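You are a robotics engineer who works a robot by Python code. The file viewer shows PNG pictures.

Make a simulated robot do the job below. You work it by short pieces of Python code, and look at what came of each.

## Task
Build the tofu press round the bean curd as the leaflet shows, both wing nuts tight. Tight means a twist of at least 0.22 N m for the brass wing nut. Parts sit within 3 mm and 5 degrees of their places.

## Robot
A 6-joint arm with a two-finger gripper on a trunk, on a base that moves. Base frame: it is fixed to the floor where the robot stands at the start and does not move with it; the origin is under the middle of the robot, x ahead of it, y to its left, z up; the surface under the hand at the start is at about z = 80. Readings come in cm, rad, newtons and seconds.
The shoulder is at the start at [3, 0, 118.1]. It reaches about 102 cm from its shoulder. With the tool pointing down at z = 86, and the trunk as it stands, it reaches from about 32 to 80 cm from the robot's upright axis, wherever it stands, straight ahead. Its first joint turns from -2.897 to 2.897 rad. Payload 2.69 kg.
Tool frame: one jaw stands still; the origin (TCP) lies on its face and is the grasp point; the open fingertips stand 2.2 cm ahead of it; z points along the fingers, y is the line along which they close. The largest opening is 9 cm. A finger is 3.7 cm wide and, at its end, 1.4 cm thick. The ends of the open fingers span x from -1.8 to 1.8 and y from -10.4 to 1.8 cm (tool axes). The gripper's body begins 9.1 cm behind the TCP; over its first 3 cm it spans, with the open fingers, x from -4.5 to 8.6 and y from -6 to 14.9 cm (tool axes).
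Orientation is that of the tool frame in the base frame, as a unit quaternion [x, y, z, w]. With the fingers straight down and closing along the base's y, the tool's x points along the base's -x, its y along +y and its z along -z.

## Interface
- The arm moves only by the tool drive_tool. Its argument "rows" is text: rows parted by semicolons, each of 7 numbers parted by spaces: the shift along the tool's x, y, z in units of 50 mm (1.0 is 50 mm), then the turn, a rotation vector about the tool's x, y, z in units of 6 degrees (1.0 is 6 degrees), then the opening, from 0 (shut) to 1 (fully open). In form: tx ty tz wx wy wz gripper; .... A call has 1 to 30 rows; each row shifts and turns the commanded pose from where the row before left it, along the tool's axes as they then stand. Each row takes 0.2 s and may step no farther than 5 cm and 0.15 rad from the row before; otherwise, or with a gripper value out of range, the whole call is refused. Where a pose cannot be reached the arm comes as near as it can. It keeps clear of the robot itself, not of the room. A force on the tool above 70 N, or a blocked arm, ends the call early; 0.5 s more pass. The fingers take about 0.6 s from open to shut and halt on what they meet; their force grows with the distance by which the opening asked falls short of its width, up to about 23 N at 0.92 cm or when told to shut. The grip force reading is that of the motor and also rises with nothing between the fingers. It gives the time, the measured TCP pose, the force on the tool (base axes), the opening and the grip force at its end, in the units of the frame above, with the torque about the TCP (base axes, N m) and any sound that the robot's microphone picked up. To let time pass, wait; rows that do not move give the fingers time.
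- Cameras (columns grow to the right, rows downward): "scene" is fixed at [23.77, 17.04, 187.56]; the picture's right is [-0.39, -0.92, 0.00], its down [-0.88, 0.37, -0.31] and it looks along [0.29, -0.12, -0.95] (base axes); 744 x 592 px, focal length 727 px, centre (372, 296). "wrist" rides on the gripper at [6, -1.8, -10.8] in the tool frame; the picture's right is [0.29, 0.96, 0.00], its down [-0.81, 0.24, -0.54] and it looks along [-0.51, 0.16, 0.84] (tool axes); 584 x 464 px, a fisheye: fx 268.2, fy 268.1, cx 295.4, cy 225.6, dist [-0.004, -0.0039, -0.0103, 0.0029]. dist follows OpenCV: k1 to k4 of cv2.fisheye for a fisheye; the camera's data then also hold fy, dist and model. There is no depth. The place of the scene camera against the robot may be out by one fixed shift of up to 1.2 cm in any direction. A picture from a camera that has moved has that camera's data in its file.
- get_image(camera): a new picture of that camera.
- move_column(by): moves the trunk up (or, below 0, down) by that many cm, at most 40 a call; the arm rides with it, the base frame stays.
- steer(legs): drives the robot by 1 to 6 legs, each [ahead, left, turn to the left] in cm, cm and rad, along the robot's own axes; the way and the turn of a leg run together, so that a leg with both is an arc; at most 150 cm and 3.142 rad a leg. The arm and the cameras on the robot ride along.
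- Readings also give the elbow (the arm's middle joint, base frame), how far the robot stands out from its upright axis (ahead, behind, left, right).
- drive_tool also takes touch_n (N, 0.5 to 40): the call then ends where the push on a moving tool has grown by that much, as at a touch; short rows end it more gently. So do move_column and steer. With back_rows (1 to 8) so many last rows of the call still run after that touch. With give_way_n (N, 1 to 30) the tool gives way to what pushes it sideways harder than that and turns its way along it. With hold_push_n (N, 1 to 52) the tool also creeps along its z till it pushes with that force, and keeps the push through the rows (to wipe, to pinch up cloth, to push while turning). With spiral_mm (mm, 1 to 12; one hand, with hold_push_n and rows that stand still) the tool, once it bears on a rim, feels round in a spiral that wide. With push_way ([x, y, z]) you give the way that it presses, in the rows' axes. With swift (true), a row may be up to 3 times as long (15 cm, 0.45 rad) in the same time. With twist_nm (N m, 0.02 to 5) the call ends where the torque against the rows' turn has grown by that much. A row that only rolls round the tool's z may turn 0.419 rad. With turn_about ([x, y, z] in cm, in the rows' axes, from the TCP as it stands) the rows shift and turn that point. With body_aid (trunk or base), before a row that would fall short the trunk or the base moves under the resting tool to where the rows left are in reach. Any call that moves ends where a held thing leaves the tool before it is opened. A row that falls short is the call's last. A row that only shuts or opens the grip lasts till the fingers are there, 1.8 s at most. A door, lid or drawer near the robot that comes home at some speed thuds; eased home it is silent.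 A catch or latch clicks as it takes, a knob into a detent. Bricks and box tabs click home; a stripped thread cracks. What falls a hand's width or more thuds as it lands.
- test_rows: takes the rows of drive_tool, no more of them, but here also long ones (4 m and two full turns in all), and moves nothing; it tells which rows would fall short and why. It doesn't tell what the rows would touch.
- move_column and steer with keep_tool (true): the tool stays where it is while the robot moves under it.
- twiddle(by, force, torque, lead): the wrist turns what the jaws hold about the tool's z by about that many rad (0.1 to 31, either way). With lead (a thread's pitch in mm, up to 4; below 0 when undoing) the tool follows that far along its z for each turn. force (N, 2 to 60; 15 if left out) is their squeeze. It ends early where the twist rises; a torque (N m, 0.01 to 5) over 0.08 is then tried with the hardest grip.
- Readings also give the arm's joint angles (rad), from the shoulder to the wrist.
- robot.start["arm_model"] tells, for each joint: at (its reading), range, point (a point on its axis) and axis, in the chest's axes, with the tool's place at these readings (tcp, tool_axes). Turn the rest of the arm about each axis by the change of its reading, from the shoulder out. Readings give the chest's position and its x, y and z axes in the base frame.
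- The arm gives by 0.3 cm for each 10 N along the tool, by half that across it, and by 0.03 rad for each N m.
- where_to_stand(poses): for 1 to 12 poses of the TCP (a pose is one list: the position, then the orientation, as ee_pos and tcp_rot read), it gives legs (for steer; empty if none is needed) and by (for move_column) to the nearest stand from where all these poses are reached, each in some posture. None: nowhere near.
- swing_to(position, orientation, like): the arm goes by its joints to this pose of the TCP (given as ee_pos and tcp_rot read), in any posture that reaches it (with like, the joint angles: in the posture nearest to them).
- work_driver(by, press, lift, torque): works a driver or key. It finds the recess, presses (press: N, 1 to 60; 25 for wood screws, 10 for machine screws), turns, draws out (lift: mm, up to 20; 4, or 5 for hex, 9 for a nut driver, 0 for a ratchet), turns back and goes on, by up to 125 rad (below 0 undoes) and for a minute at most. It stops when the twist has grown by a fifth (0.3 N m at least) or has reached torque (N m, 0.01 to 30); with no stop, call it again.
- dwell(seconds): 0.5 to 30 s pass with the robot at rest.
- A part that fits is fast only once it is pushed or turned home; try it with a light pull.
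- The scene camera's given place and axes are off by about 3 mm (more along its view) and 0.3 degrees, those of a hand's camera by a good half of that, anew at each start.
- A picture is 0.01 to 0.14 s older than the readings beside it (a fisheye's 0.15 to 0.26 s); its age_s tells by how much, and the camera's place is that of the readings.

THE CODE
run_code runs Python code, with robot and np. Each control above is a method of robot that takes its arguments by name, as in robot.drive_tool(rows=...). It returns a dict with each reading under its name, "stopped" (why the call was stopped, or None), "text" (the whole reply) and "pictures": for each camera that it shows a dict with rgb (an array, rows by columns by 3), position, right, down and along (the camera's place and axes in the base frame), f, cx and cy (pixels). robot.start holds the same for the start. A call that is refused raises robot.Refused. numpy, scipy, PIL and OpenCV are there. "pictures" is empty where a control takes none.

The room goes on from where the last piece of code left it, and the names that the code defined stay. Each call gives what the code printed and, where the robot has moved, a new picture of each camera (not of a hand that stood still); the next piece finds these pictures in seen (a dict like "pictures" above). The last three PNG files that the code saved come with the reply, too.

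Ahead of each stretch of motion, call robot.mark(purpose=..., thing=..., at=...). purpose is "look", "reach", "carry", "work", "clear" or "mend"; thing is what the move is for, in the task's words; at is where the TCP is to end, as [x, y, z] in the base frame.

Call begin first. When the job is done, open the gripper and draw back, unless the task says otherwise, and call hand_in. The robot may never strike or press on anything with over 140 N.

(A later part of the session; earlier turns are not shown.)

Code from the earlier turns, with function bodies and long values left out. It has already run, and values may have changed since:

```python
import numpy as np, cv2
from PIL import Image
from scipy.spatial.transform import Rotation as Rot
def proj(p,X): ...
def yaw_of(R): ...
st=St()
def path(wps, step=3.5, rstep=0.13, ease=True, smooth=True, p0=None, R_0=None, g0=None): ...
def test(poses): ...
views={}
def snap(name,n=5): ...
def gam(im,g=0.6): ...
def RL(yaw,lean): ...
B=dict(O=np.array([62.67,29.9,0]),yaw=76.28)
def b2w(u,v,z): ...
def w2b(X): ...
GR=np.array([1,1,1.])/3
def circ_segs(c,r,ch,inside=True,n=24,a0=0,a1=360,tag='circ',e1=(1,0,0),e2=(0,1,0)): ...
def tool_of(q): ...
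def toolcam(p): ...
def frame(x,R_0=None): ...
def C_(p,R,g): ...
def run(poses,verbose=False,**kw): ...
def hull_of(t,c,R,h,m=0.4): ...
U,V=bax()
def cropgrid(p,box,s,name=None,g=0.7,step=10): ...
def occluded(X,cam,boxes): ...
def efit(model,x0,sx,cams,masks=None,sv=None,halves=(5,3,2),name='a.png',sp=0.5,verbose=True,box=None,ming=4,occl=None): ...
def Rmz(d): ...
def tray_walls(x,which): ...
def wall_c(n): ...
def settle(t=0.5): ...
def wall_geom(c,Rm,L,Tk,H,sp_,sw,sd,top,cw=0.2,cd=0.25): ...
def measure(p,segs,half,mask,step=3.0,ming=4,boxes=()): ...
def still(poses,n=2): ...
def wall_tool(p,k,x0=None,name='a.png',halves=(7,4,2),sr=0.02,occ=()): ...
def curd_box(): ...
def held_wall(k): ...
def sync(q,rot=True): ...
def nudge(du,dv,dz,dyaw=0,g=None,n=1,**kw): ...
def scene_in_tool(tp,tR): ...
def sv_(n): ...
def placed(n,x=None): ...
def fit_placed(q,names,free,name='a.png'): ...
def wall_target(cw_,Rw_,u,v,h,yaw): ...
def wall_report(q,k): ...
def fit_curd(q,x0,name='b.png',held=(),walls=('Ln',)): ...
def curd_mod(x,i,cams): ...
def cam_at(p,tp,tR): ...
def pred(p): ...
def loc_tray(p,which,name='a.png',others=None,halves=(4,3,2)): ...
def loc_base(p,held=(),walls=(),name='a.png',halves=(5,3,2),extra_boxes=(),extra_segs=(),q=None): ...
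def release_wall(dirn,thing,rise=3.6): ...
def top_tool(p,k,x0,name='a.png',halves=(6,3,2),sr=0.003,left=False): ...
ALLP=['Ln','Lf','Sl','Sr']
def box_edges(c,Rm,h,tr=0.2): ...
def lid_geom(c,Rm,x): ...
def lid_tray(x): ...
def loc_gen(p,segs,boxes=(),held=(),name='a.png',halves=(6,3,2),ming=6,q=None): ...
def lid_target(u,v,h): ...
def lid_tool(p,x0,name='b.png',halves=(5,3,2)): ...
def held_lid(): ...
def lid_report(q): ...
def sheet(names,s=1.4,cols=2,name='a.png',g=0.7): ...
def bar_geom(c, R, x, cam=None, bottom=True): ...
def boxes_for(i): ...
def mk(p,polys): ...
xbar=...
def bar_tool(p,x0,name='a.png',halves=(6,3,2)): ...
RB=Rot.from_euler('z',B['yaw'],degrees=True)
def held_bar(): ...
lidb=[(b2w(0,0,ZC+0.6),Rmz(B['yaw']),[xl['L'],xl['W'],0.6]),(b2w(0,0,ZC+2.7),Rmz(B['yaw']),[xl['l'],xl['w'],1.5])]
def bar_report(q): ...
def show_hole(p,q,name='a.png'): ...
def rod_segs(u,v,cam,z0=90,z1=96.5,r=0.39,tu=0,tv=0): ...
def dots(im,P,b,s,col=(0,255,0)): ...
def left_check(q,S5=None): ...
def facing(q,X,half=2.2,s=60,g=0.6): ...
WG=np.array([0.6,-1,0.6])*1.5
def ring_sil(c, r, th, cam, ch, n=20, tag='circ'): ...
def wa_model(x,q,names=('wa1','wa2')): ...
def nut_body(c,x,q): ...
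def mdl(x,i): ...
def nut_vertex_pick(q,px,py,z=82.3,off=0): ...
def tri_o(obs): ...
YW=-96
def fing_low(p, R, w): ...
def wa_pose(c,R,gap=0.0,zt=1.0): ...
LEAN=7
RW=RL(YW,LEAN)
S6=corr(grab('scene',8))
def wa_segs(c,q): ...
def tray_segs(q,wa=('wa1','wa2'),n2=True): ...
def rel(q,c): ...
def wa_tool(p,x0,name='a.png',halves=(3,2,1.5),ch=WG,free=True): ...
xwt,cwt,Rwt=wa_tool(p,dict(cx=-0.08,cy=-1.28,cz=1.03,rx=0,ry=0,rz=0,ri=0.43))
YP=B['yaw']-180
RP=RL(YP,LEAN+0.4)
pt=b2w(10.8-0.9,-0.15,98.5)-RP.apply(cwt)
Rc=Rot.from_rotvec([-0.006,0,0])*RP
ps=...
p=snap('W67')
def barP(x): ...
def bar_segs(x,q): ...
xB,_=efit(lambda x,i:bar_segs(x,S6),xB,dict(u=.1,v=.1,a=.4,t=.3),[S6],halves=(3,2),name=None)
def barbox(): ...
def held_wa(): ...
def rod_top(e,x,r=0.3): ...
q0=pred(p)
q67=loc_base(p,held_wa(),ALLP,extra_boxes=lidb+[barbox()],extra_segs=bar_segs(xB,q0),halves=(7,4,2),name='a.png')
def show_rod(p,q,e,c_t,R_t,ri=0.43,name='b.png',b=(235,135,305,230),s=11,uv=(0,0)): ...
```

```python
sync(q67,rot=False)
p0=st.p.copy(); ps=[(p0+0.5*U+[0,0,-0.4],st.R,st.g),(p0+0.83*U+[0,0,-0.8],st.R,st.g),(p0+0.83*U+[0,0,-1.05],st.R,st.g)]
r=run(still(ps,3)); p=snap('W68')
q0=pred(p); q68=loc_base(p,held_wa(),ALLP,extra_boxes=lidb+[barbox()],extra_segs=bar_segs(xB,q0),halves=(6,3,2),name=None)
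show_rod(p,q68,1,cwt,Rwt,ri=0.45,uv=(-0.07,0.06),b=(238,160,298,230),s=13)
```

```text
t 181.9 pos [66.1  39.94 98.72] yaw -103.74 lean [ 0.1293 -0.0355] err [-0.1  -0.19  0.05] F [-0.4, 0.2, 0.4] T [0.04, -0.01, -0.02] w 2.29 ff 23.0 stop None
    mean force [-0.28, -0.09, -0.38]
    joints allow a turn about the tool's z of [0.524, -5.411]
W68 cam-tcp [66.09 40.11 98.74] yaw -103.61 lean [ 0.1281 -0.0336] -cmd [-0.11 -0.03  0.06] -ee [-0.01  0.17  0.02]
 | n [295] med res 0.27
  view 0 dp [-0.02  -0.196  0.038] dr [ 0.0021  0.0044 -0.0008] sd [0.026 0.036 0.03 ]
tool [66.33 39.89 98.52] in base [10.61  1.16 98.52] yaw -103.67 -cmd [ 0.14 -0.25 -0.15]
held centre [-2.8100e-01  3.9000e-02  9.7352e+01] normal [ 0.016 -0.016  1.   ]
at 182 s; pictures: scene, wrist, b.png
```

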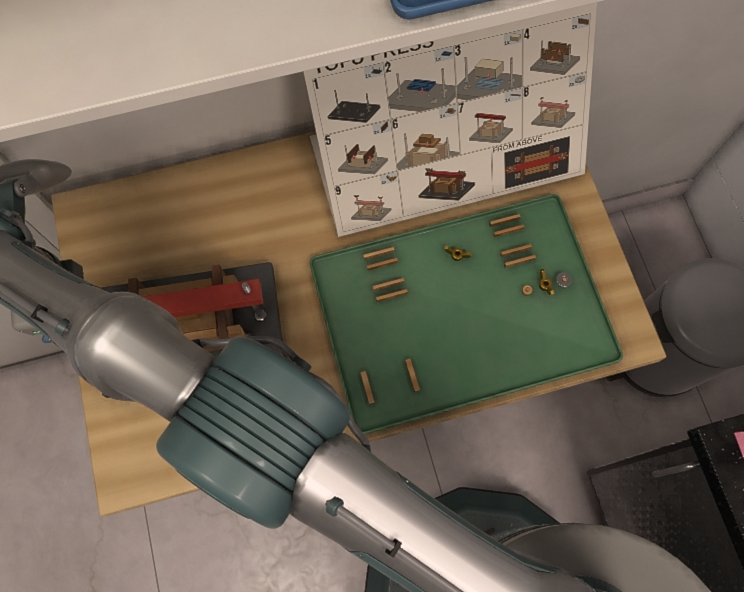

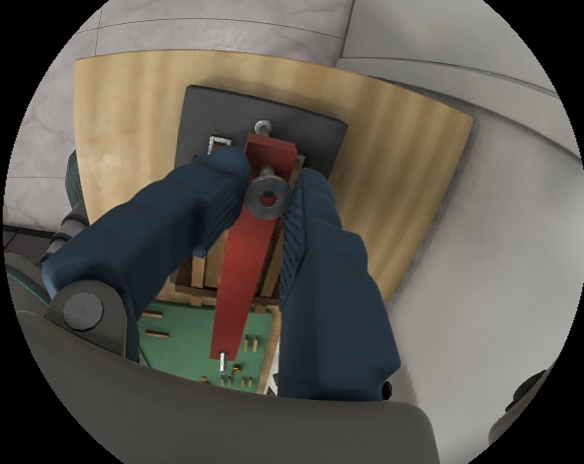

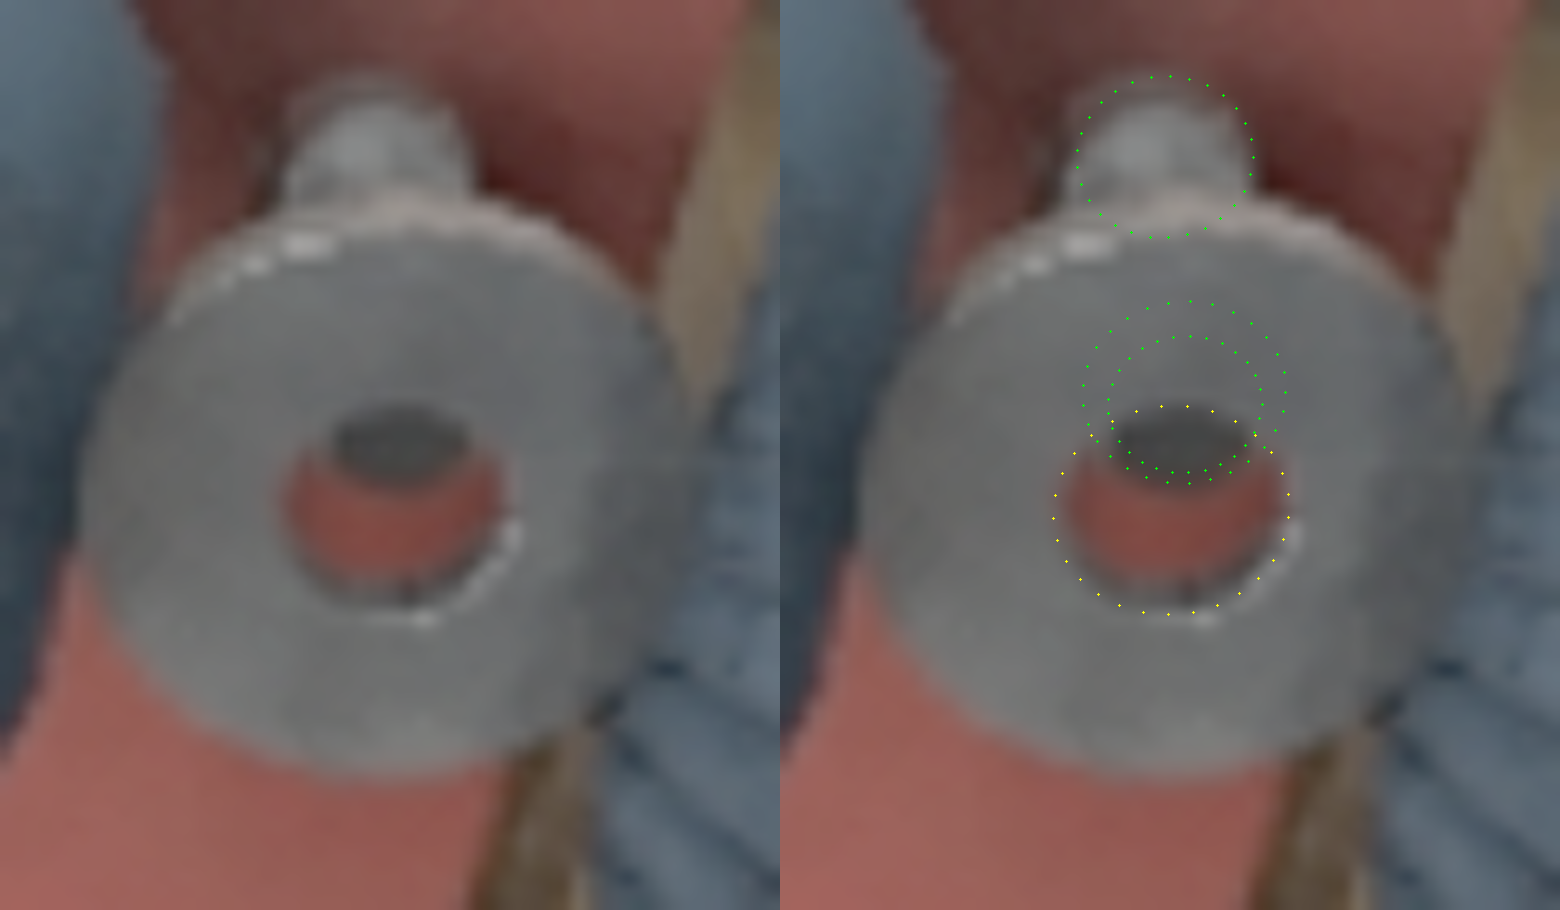

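```python
r=nudge(0.18,0.0,-0.12); p=snap('W69')
sync(q68,rot=False) if False else None
q0=pred(p); q69=loc_base(p,held_wa(),ALLP,extra_boxes=lidb+[barbox()],extra_segs=bar_segs(xB,q0),halves=(6,3,2),name=None)
show_rod(p,q69,1,cwt,Rwt,ri=0.45,uv=(-0.10,0.05),b=(238,160,298,230),s=13)
```

```text
t 182.6 pos [66.   40.   98.66] yaw -103.74 lean [ 0.1293 -0.0355] err [-0.24 -0.31  0.11] F [0.2, -0.9, -0.8] T [-0.01, -0.01, -0.01] w 2.29 ff 23.3 stop None
    mean force [-0.11, -0.31, -0.35]
    joints allow a turn about the tool's z of [0.524, -5.411]
joints [-0.599, 1.028, 0.0, 1.005, -0.119, 1.021, 2.466]
W69 cam-tcp [66.17 40.13 98.73] yaw -103.67 lean [ 0.1297 -0.0328] -cmd [-0.08 -0.17  0.18] -ee [0.17 0.13 0.07]
 | n [294] med res 0.28
  view 0 dp [-0.071 -0.307  0.077] dr [0.0019 0.0055 0.0004] sd [0.026 0.038 0.03 ]
tool [66.32 39.95 98.44] in base [10.67  1.13 98.44] yaw -103.65 -cmd [ 0.08 -0.36 -0.11]
held centre [-2.220e-01  1.400e-02  9.727e+01] normal [ 0.015 -0.015  1.   ]
at 183 s; pictures: scene, wrist, b.png
```

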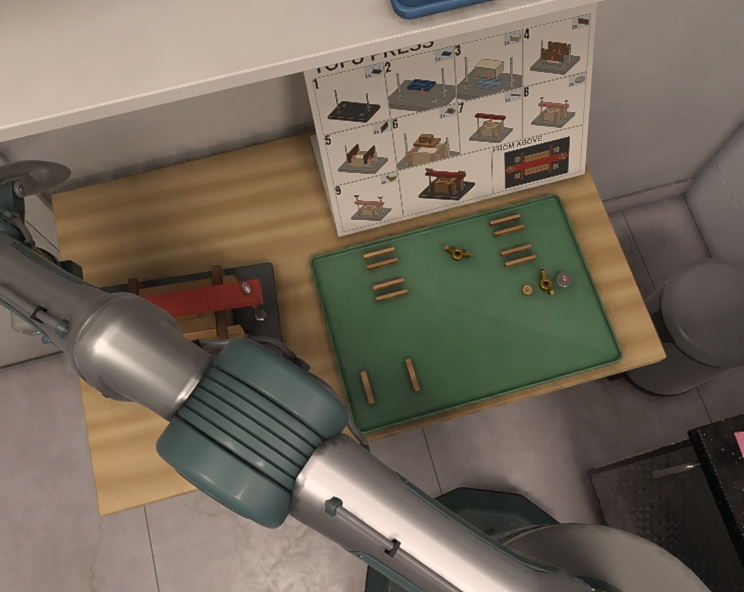

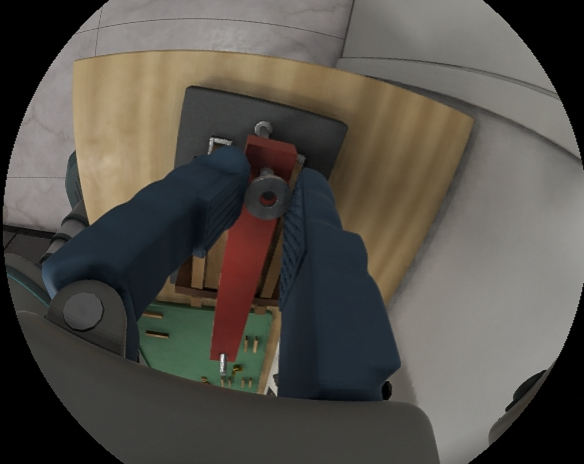

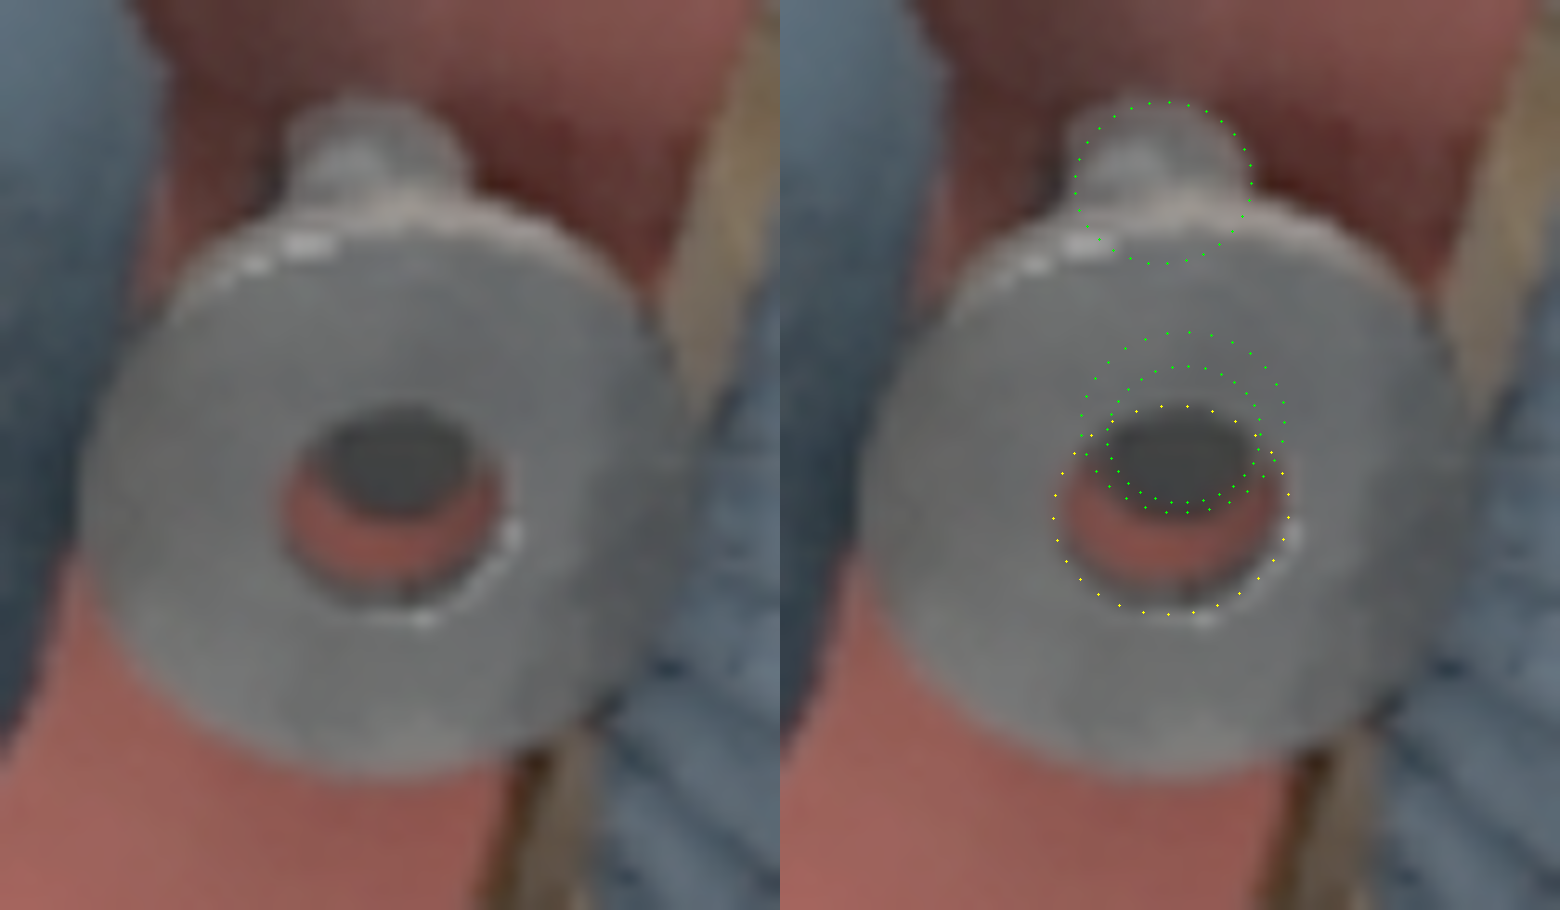

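```python
st.d=tool_of(q69)[0]-views['W69']['cmd'][0]
r=nudge(0.10,0.02,-0.12); p=snap('W70')
q0=pred(p); q70=loc_base(p,held_wa(),ALLP,extra_boxes=lidb+[barbox()],extra_segs=bar_segs(xB,q0),halves=(5,3,2),name=None)
show_rod(p,q70,1,cwt,Rwt,ri=0.45,uv=(-0.12,0.05),b=(238,160,298,230),s=13)
```

```text
t 183.3 pos [66.11 40.16 98.53] yaw -103.74 lean [ 0.1293 -0.0355] err [-0.17 -0.24  0.1 ] F [0.1, 0.7, -0.8] T [0.02, -0.01, 0.0] w 2.29 ff 23.1 stop None
    mean force [0.1, 0.14, -0.52]
    joints allow a turn about the tool's z of [0.524, -5.411]
joints [-0.6, 1.031, 0.0, 0.998, -0.119, 1.023, 2.466]
W70 cam-tcp [66.17 40.24 98.48] yaw -103.65 lean [ 0.1292 -0.0359] -cmd [-0.11 -0.16  0.05] -ee [ 0.06  0.08 -0.05]
 | n [277] med res 0.28
  view 0 dp [0.04  0.057 0.035] dr [0.0035 0.0053 0.0003] sd [0.027 0.039 0.032]
tool [66.35 40.14 98.33] in base [10.86  1.12 98.33] yaw -103.65 -cmd [ 0.07 -0.26 -0.11]
held centre [-3.5000e-02 -2.0000e-03  9.7153e+01] normal [ 0.016 -0.015  1.   ]
at 183 s; pictures: scene, wrist, b.png
```

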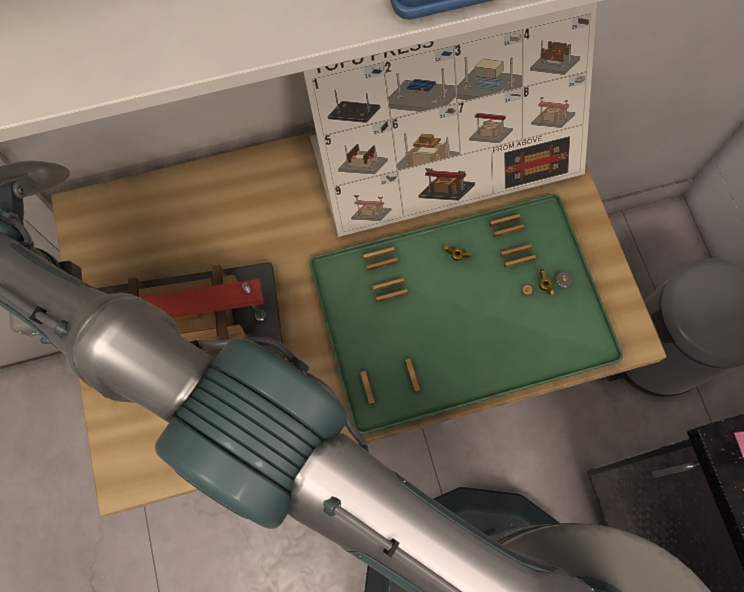

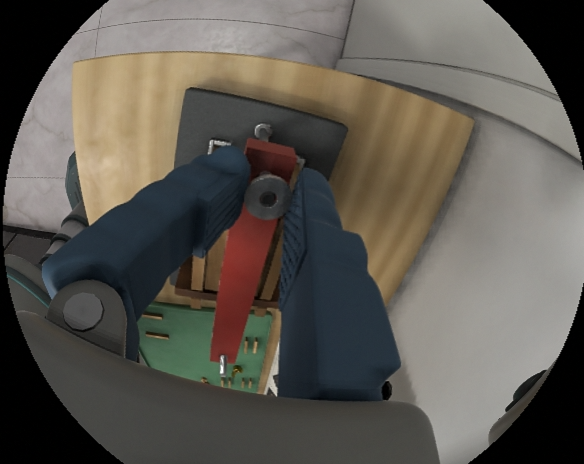

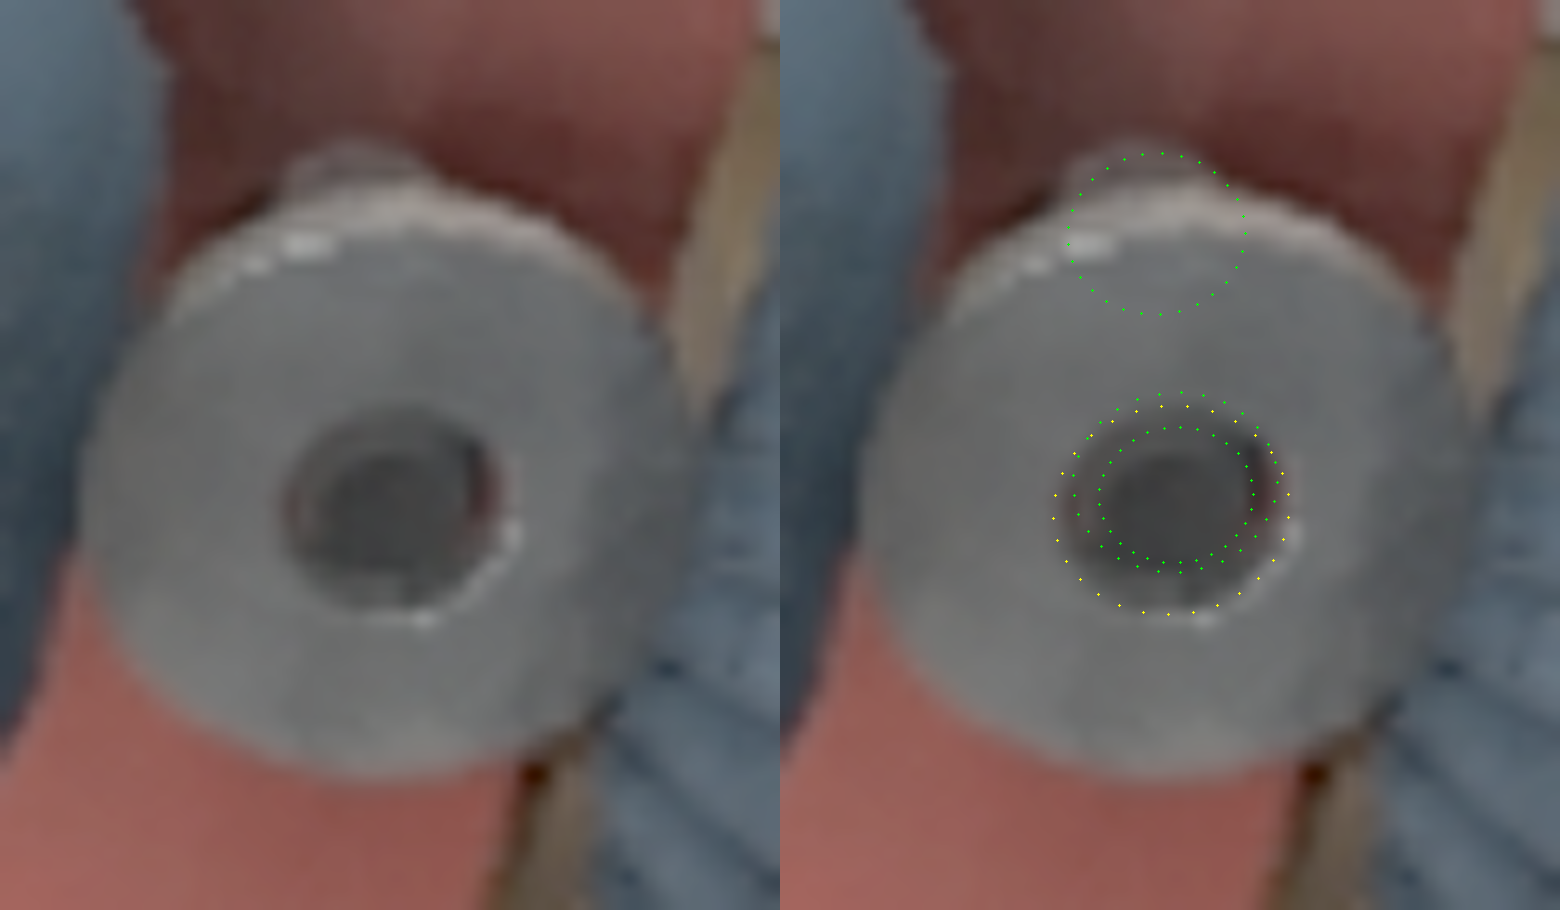

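```python
am=robot.start['arm_model']; print(am)
def rod_fit(p,q,e,u0,v0,a0,a1,r=0.3,z=96.85,ch=-GR):
    x,_=efit(lambda x,i:circ_segs(b2w(e*10.8+x['u'],x['v'],z),x['r'],ch,n=16,a0=a0,a1=a1),dict(u=u0,v=v0,r=r),dict(u=.2,v=.2,r=.01),[q],[np.zeros((464,584),bool)],halves=(2,1.5,1.5),name=None,ming=1.5); return x
rod_fit(views['W67'],q67,1,-0.08,0.06,-30,180)
rod_fit(views['W70'],q70,1,-0.2,0.05,-20,170)
rod_fit(views['W69'],q69,1,-0.13,0.05,200,310,r=.4,z=96.75,ch=-np.array([1,-.5,-.5]))
rod_fit(views['W68'],q68,1,-0.13,0.05,210,300,r=.4,z=96.75,ch=-np.array([1,-.5,-.5]))
im=views['W70']['f32'][180:215,250:285]; im=np.clip((im-im.min())/(np.percentile(im,97)-im.min()),0,1)
Image.fromarray(cv2.resize((im*255).astype(np.uint8),None,fx=24,fy=24,interpolation=cv2.INTER_CUBIC)).save('a.png')
```

```text
{'at': [0.43319, 0.24435, 0.0, 1.9237, 0.00052, 0.97232, -0.43354], 'range': [[-2.86234, 2.86234], [-1.46608, 2.05949], [0.0, 0.0], [0.03491, 2.56563], [-2.86234, 2.86234], [-2.00713, 2.00713], [-3.00197, 3.00197]], 'point': [[2.77, 0.09, -17.24], [2.73, 0.11, 0.07], [5.37, -1.12, 11.89], [15.03, -5.59, 38.51], [26.04, -10.69, 35.07], [45.19, -19.54, 20.81], [45.21, -19.54, 13.81]], 'axis': [[0.0023, -0.0009, -1.0], [0.4198, 0.9076, 0.0002], [0.0, 0.0, 0.0], [0.4198, 0.9076, 0.0002], [0.7518, -0.3477, -0.5603], [0.4201, 0.9075, 0.0006], [0.0036, -0.001, -1.0]], 'slides': [False, False, False, False, False, False, False], 'tcp': [45.27, -19.56, -2.99], 'tool_axes': [[-1.0, 0.0, -0.0036], [0.0, 1.0, -0.001], [0.0036, -0.001, -1.0]]}
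u=-0.079(0.015) v=0.071(0.011) r=0.291(0.008) | n [16] med res 0.12
u=-0.233(0.017) v=0.069(0.017) r=0.300(0.010) | n [9] med res 0.04
u=-0.140(0.014) v=0.052(0.018) r=0.397(0.010) | n [16] med res 0.17
u=-0.109(0.014) v=0.062(0.018) r=0.399(0.010) | n [16] med res 0.07
at 183 s; pictures: a.png
```

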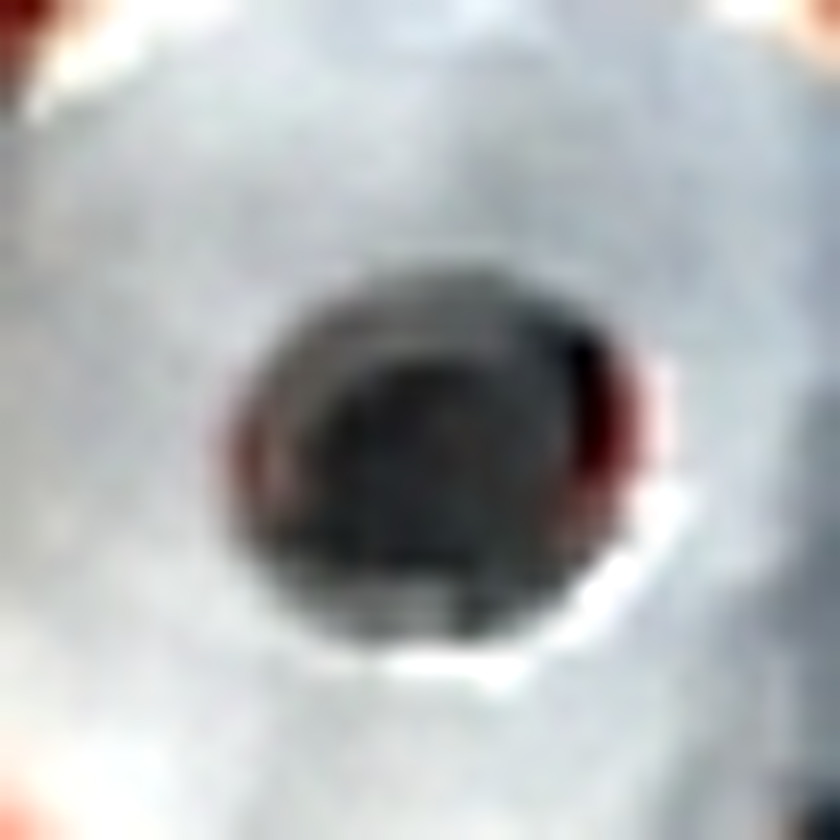

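```python
def roll(deg,dz=0,dv=0,**kw):
    ps=[(st.p+[0,0,dz]+dv*V,st.R*Rot.from_euler('z',deg,degrees=True),st.g)]
    return run(still(ps),**kw)
r=roll(-6.5); p=snap('W71')
q0=pred(p); q71=loc_base(p,held_wa(),ALLP,extra_boxes=lidb+[barbox()],extra_segs=bar_segs(xB,q0),halves=(5,3,2),name=None)
show_rod(p,q71,1,cwt,Rwt,ri=0.45,uv=(-0.18,0.06),b=(238,160,298,230),s=13)
rod_fit(p,q71,1,-0.2,0.05,-20,170)
rod_fit(p,q71,1,-0.18,0.05,200,310,r=.4,z=96.75,ch=-np.array([1,-.5,-.5]))
```

```text
t 184.0 pos [66.18 40.18 98.37] yaw -97.01 lean [ 0.1267 -0.0318] err [-0.1  -0.22 -0.06] F [-0.9, 0.0, 0.2] T [0.0, -0.01, 0.03] w 2.29 ff 23.2 stop None
    mean force [0.34, -0.27, -0.5]
    joints allow a turn about the tool's z of [0.524, -5.236]
W71 cam-tcp [66.19 40.37 98.51] yaw -97.26 lean [ 0.1247 -0.03  ] -cmd [-0.1  -0.03  0.08] -ee [0.01 0.19 0.14]
 | n [312] med res 0.26
  view 0 dp [ 0.09   0.117 -0.049] dr [ 0.002   0.0038 -0.0062] sd [0.026 0.037 0.029]
tool [66.38 40.17 98.25] in base [10.9   1.13 98.25] yaw -97.62 -cmd [ 0.09 -0.23 -0.18]
held centre [-1.2900e-01  2.7000e-02  9.7086e+01] normal [ 0.028 -0.017  0.999]
u=-0.074(0.016) v=0.083(0.013) r=0.308(0.009) | n [15] med res 0.19
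u=-0.080(0.017) v=0.033(0.018) r=0.397(0.010) | n [12] med res 0.22
at 184 s; pictures: scene, wrist, b.png
```

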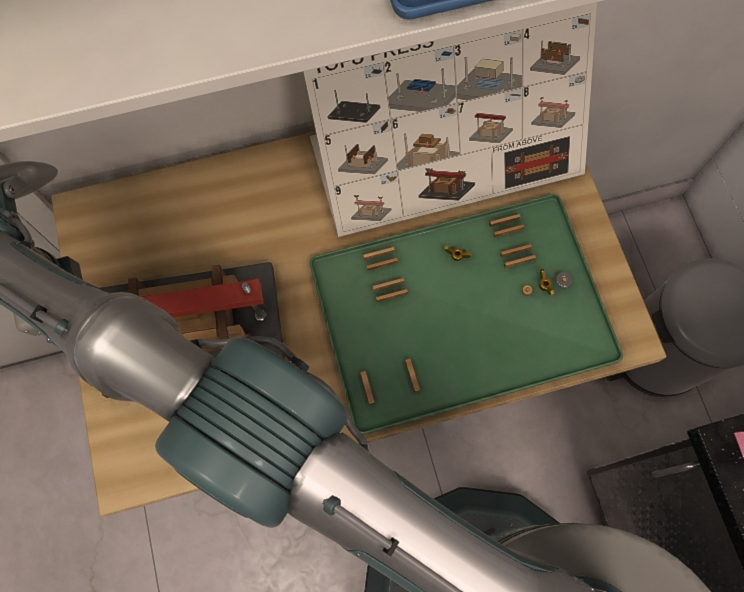

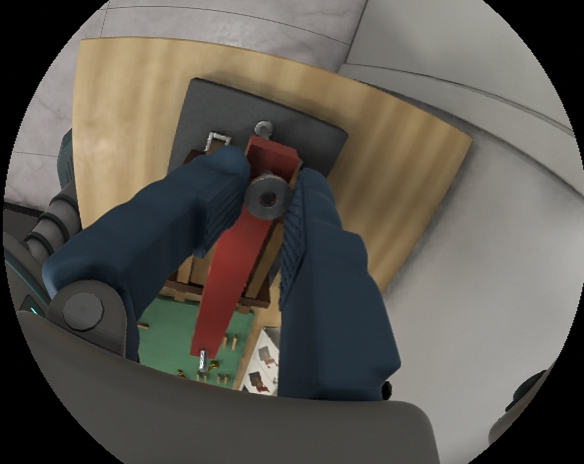

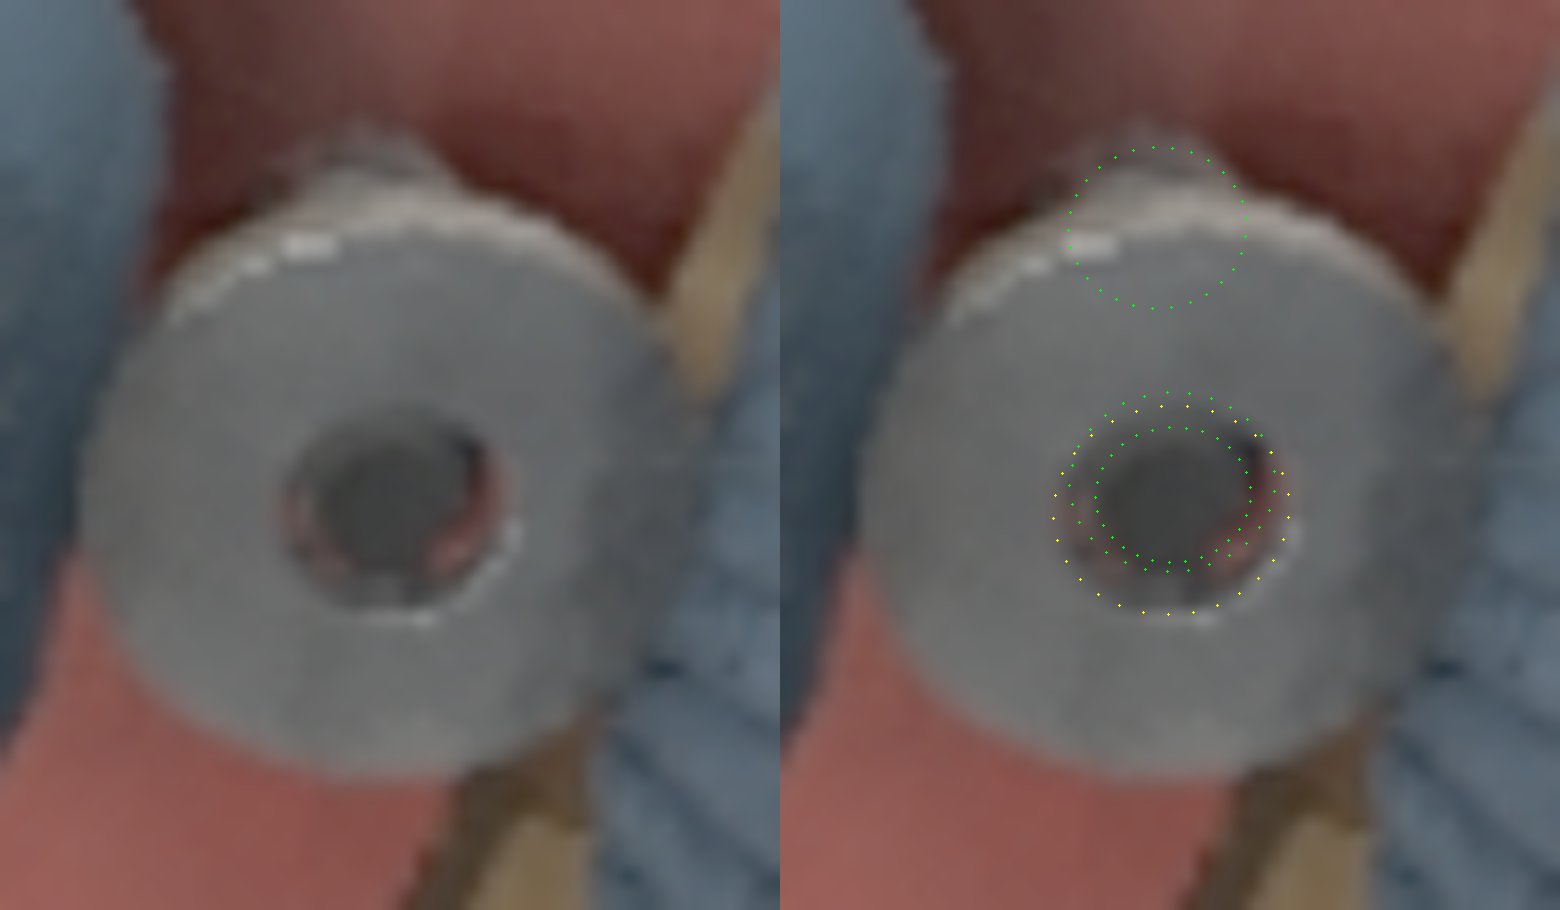

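```python
p0=st.p.copy(); zs=[0.15,0.3,0.5,0.8,1.1,1.35,1.55]
r=run([(p0-[0,0,z],st.R,st.g) for z in zs],touch_n=4); print('went',(p0-st.p).round(2)); settle(); p=snap('W72')
st.d=tool_of(q71)[0]-views['W71']['cmd'][0] if not r['stopped'] else tool_of(q71)[0]-views['W71']['ee']
q0=pred(p); q72=loc_base(p,held_wa(),ALLP,extra_boxes=lidb+[barbox()],extra_segs=bar_segs(xB,q0),halves=(5,3,2),name=None)
show_rod(p,q72,1,cwt,Rwt,ri=0.45,uv=(-0.15,0.06),b=(238,160,298,240),s=12)
```

```text
t 185.2 pos [66.14 40.24 98.35] yaw -97.33 lean [ 0.1265 -0.0322] err [-0.14 -0.16  0.  ] F [0.2, 0.1, 0.3] T [-0.02, -0.06, 0.02] w 2.29 ff 22.9 stop stopped in row 4: the force on the tool changed by as much as was asked; the commanded pose now lies on the row's line, as far along as the tool got
    joints allow a turn about the tool's z of [0.524, -5.236]
    stopped in row 4 the force on the tool changed by as much as was asked; the commanded pose now lies on the row's line, as far along as the tool got
went [0.   0.   0.08]
t 185.8 pos [66.17 40.31 98.27] yaw -97.33 lean [ 0.1265 -0.0322] err [-0.11 -0.09 -0.08] F [0.0, -0.6, 0.1] T [0.04, -0.01, 0.01] w 2.29 ff 22.9 stop None
    mean force [-0.43, -0.01, -0.17]
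W72 cam-tcp [66.26 40.35 98.35] yaw -97.32 lean [ 0.1258 -0.0311] -cmd [-0.02 -0.05  0.  ] -ee [0.09 0.04 0.08]
 | n [320] med res 0.27
  view 0 dp [ 0.033 -0.204 -0.084] dr [0.0009 0.006  0.0012] sd [0.026 0.035 0.029]
tool [66.46 40.19 98.13] in base [10.94  1.21 98.13] yaw -97.25 -cmd [ 0.17 -0.21 -0.22]
held centre [-9.2000e-02  1.0100e-01  9.6964e+01] normal [ 0.031 -0.017  0.999]
at 186 s; pictures: scene, wrist, b.png
```

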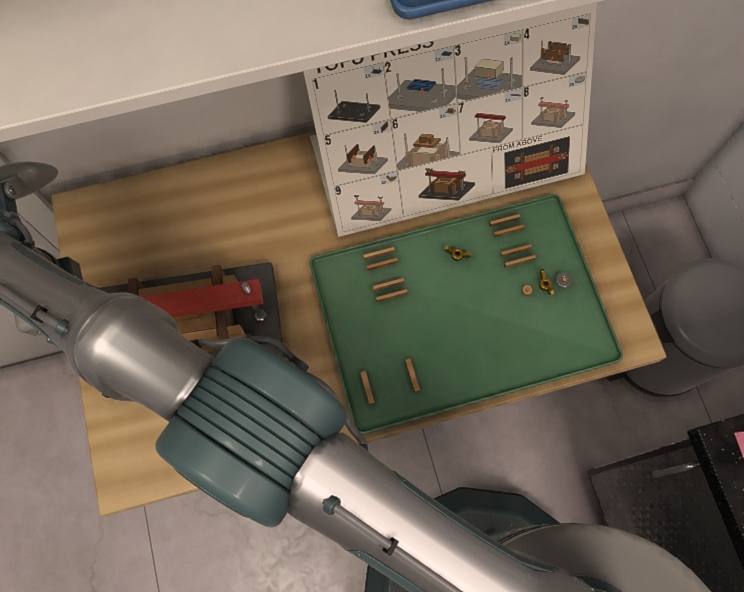

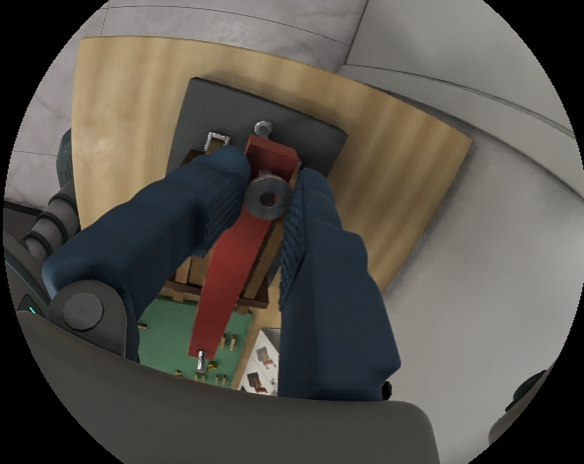

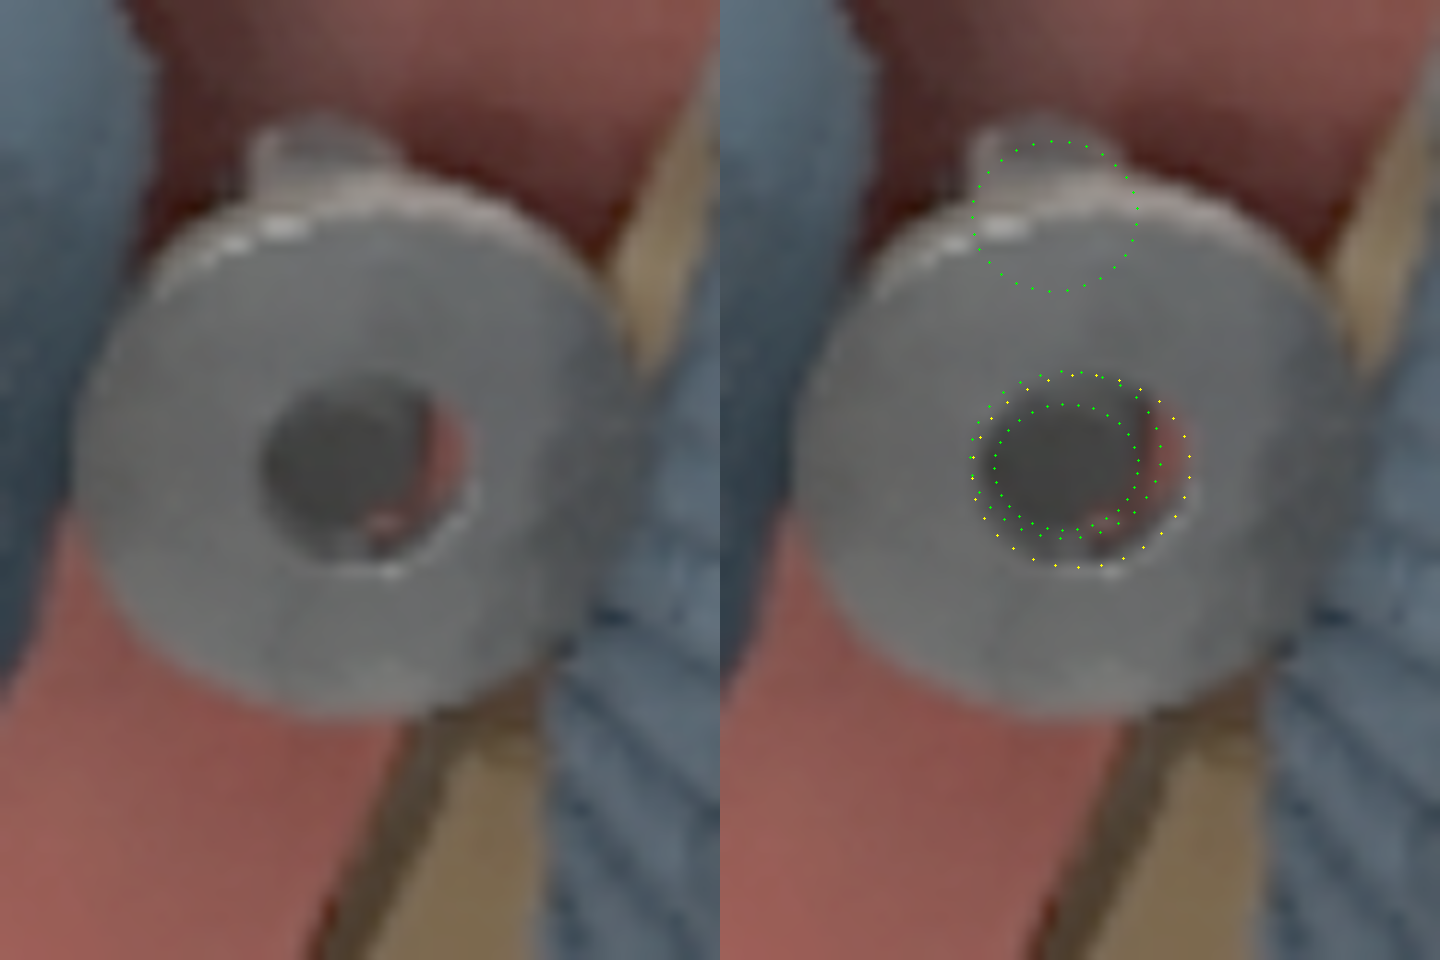

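```python
r=roll(-5.5,dv=-0.10); p=snap('W73')
st.d=tool_of(q72)[0]-views['W72']['cmd'][0]
q0=pred(p); q73=loc_base(p,held_wa(),ALLP,extra_boxes=lidb+[barbox()],extra_segs=bar_segs(xB,q0),halves=(5,3,2),name=None)
def hole_view(ps,c_t,R_t,dz,name='b.png',b=(250,180,286,216),s=18,ri=0.45):
    T=[]; a=np.linspace(0,2*np.pi,24)
    for p in ps:
        t=toolcam(p); im=p['f32'][b[1]:b[3],b[0]:b[2]]; im=np.clip((im-im.min())/(np.percentile(im,97)-im.min()),0,1)**0.8
        im=cv2.resize((im*255).astype(np.uint8),None,fx=s,fy=s,interpolation=cv2.INTER_CUBIC); raw=im.copy()
        dots(im,proj(t,c_t+R_t.apply(np.c_[ri*np.cos(a),ri*np.sin(a),0*a])),b,s,(255,255,0))
        dots(im,proj(t,c_t+R_t.apply(np.c_[.3*np.cos(a),.3*np.sin(a),0*a-dz])),b,s,(0,255,0))
        dots(im,proj(t,c_t+R_t.apply(np.c_[.39*np.cos(a),.39*np.sin(a),0*a-dz-.1])),b,s,(0,255,255))
        T.append(im)
    Image.fromarray(np.hstack(T)).save(name)
hole_view([views['W71'],views['W72'],p],cwt,Rwt,0.3,s=16)
tp,tR=tool_of(q73); print((w2b(tp+tR.apply(cwt))-[10.8,0,0]).round(3))
```

```text
t 186.4 pos [66.19 40.29 98.36] yaw -91.59 lean [ 0.1237 -0.0357] err [ 0.   -0.13  0.01] F [-0.2, -1.3, 0.4] T [0.01, 0.02, 0.01] w 2.29 ff 22.9 stop None
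    mean force [0.34, -0.45, 0.07]
    joints allow a turn about the tool's z of [0.698, -5.236]
W73 cam-tcp [66.13 40.35 98.36] yaw -91.67 lean [ 0.1226 -0.0342] -cmd [-0.06 -0.08  0.01] -ee [-0.06  0.06  0.  ]
 | n [291] med res 0.25
  view 0 dp [0.032 0.058 0.004] dr [ 0.0011  0.0039 -0.001 ] sd [0.025 0.035 0.029]
tool [66.35 40.28 98.12] in base [11.    1.08 98.12] yaw -91.73 -cmd [ 0.16 -0.14 -0.23]
[-1.5200e-01 -2.0000e-03  9.6956e+01]
at 186 s; pictures: scene, wrist, b.png
```

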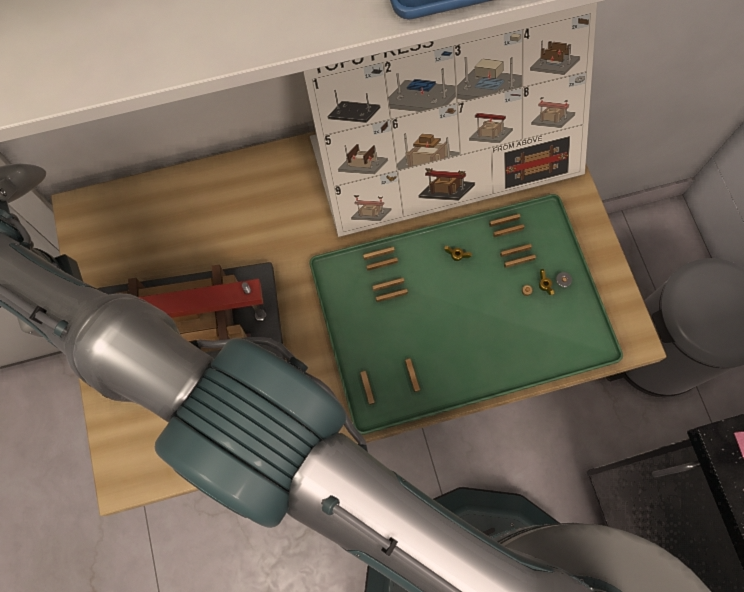

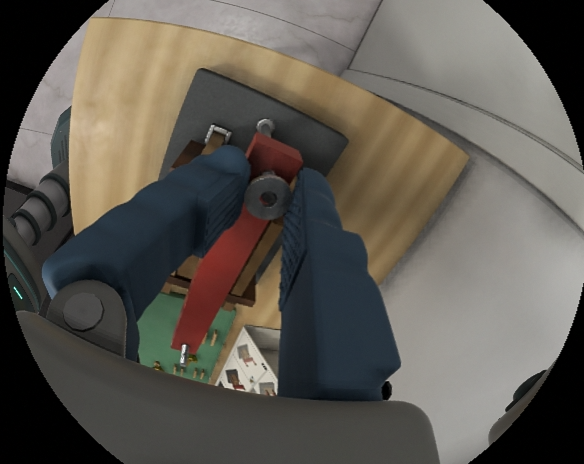

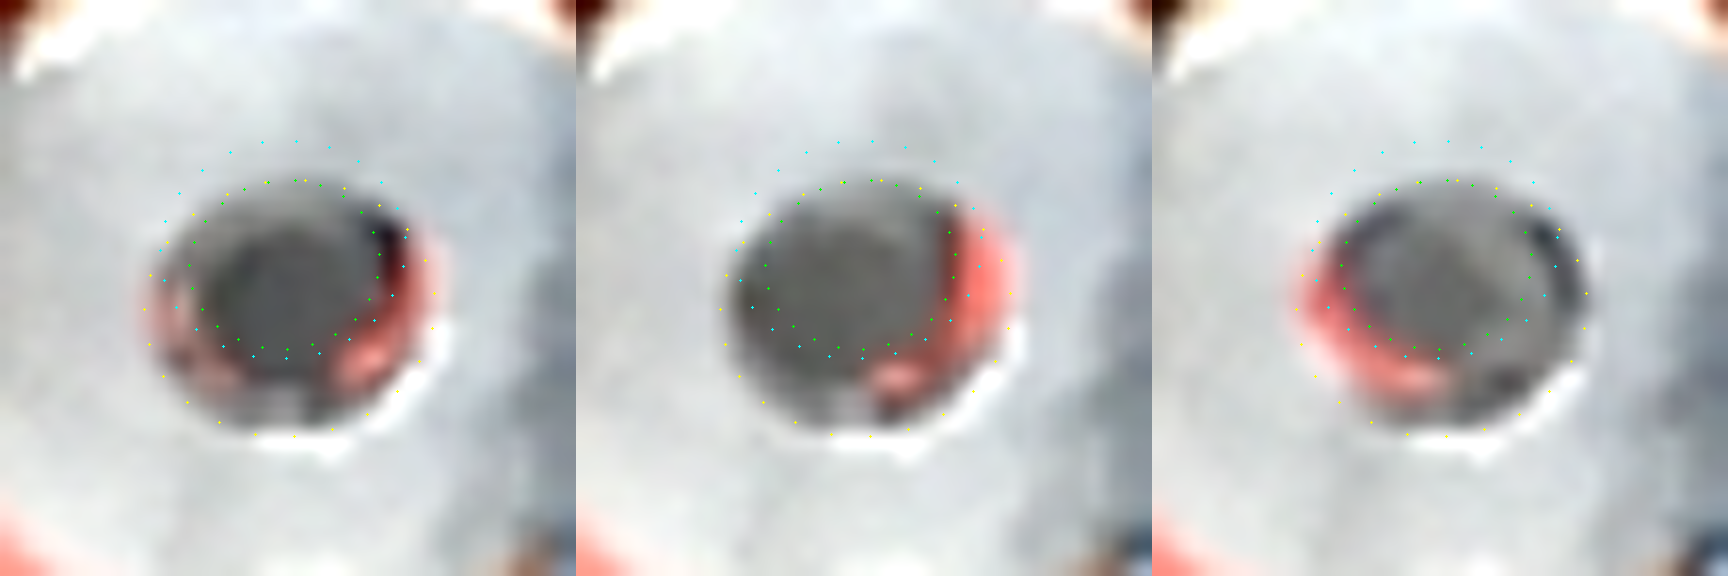

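```python
p0=st.p+0.04*V; zs=[0.0,0.12,0.25,0.45,0.75,1.05,1.3,1.45]
r=run([(p0-[0,0,z],st.R,st.g) for z in zs],touch_n=4); print('went',(p0-st.p).round(2)); settle(); p=snap('W74')
q0=pred(p); q74=loc_base(p,held_wa(),ALLP,extra_boxes=lidb+[barbox()],extra_segs=bar_segs(xB,q0),halves=(5,3,2),name=None)
tp,tR=tool_of(q74); print((w2b(tp+tR.apply(cwt))-[10.8,0,0]).round(3)); hole_view([views['W73'],p],cwt,Rwt,0.3,s=14,b=(240,172,296,232))
```

```text
t 188.3 pos [66.12 40.2  96.83] yaw -91.60 lean [ 0.1209 -0.0329] err [-0.11 -0.21 -0.07] F [1.4, 0.1, 0.6] T [-0.01, -0.03, 0.02] w 2.29 ff 23.0 stop None
    joints allow a turn about the tool's z of [0.698, -5.236]
went [0.   0.   1.45]
t 188.8 pos [66.12 40.2  96.83] yaw -91.67 lean [ 0.1208 -0.0357] err [-0.11 -0.21 -0.07] F [1.1, -0.8, -0.4] T [-0.01, 0.0, 0.01] w 2.29 ff 22.9 stop None
    mean force [1.35, -0.02, -0.05]
W74 cam-tcp [66.2  40.21 96.92] yaw -91.79 lean [ 0.122  -0.0359] -cmd [-0.02 -0.2   0.02] -ee [0.08 0.01 0.09]
 | n [278] med res 0.15
  view 0 dp [-0.045 -0.027  0.078] dr [0.0013 0.0041 0.0027] sd [0.024 0.033 0.027]
tool [66.33 40.2  96.74] in base [10.92  1.08 96.74] yaw -91.65 -cmd [ 0.1  -0.21 -0.16]
[-2.3900e-01  2.0000e-03  9.5579e+01]
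at 189 s; pictures: scene, wrist, b.png
```

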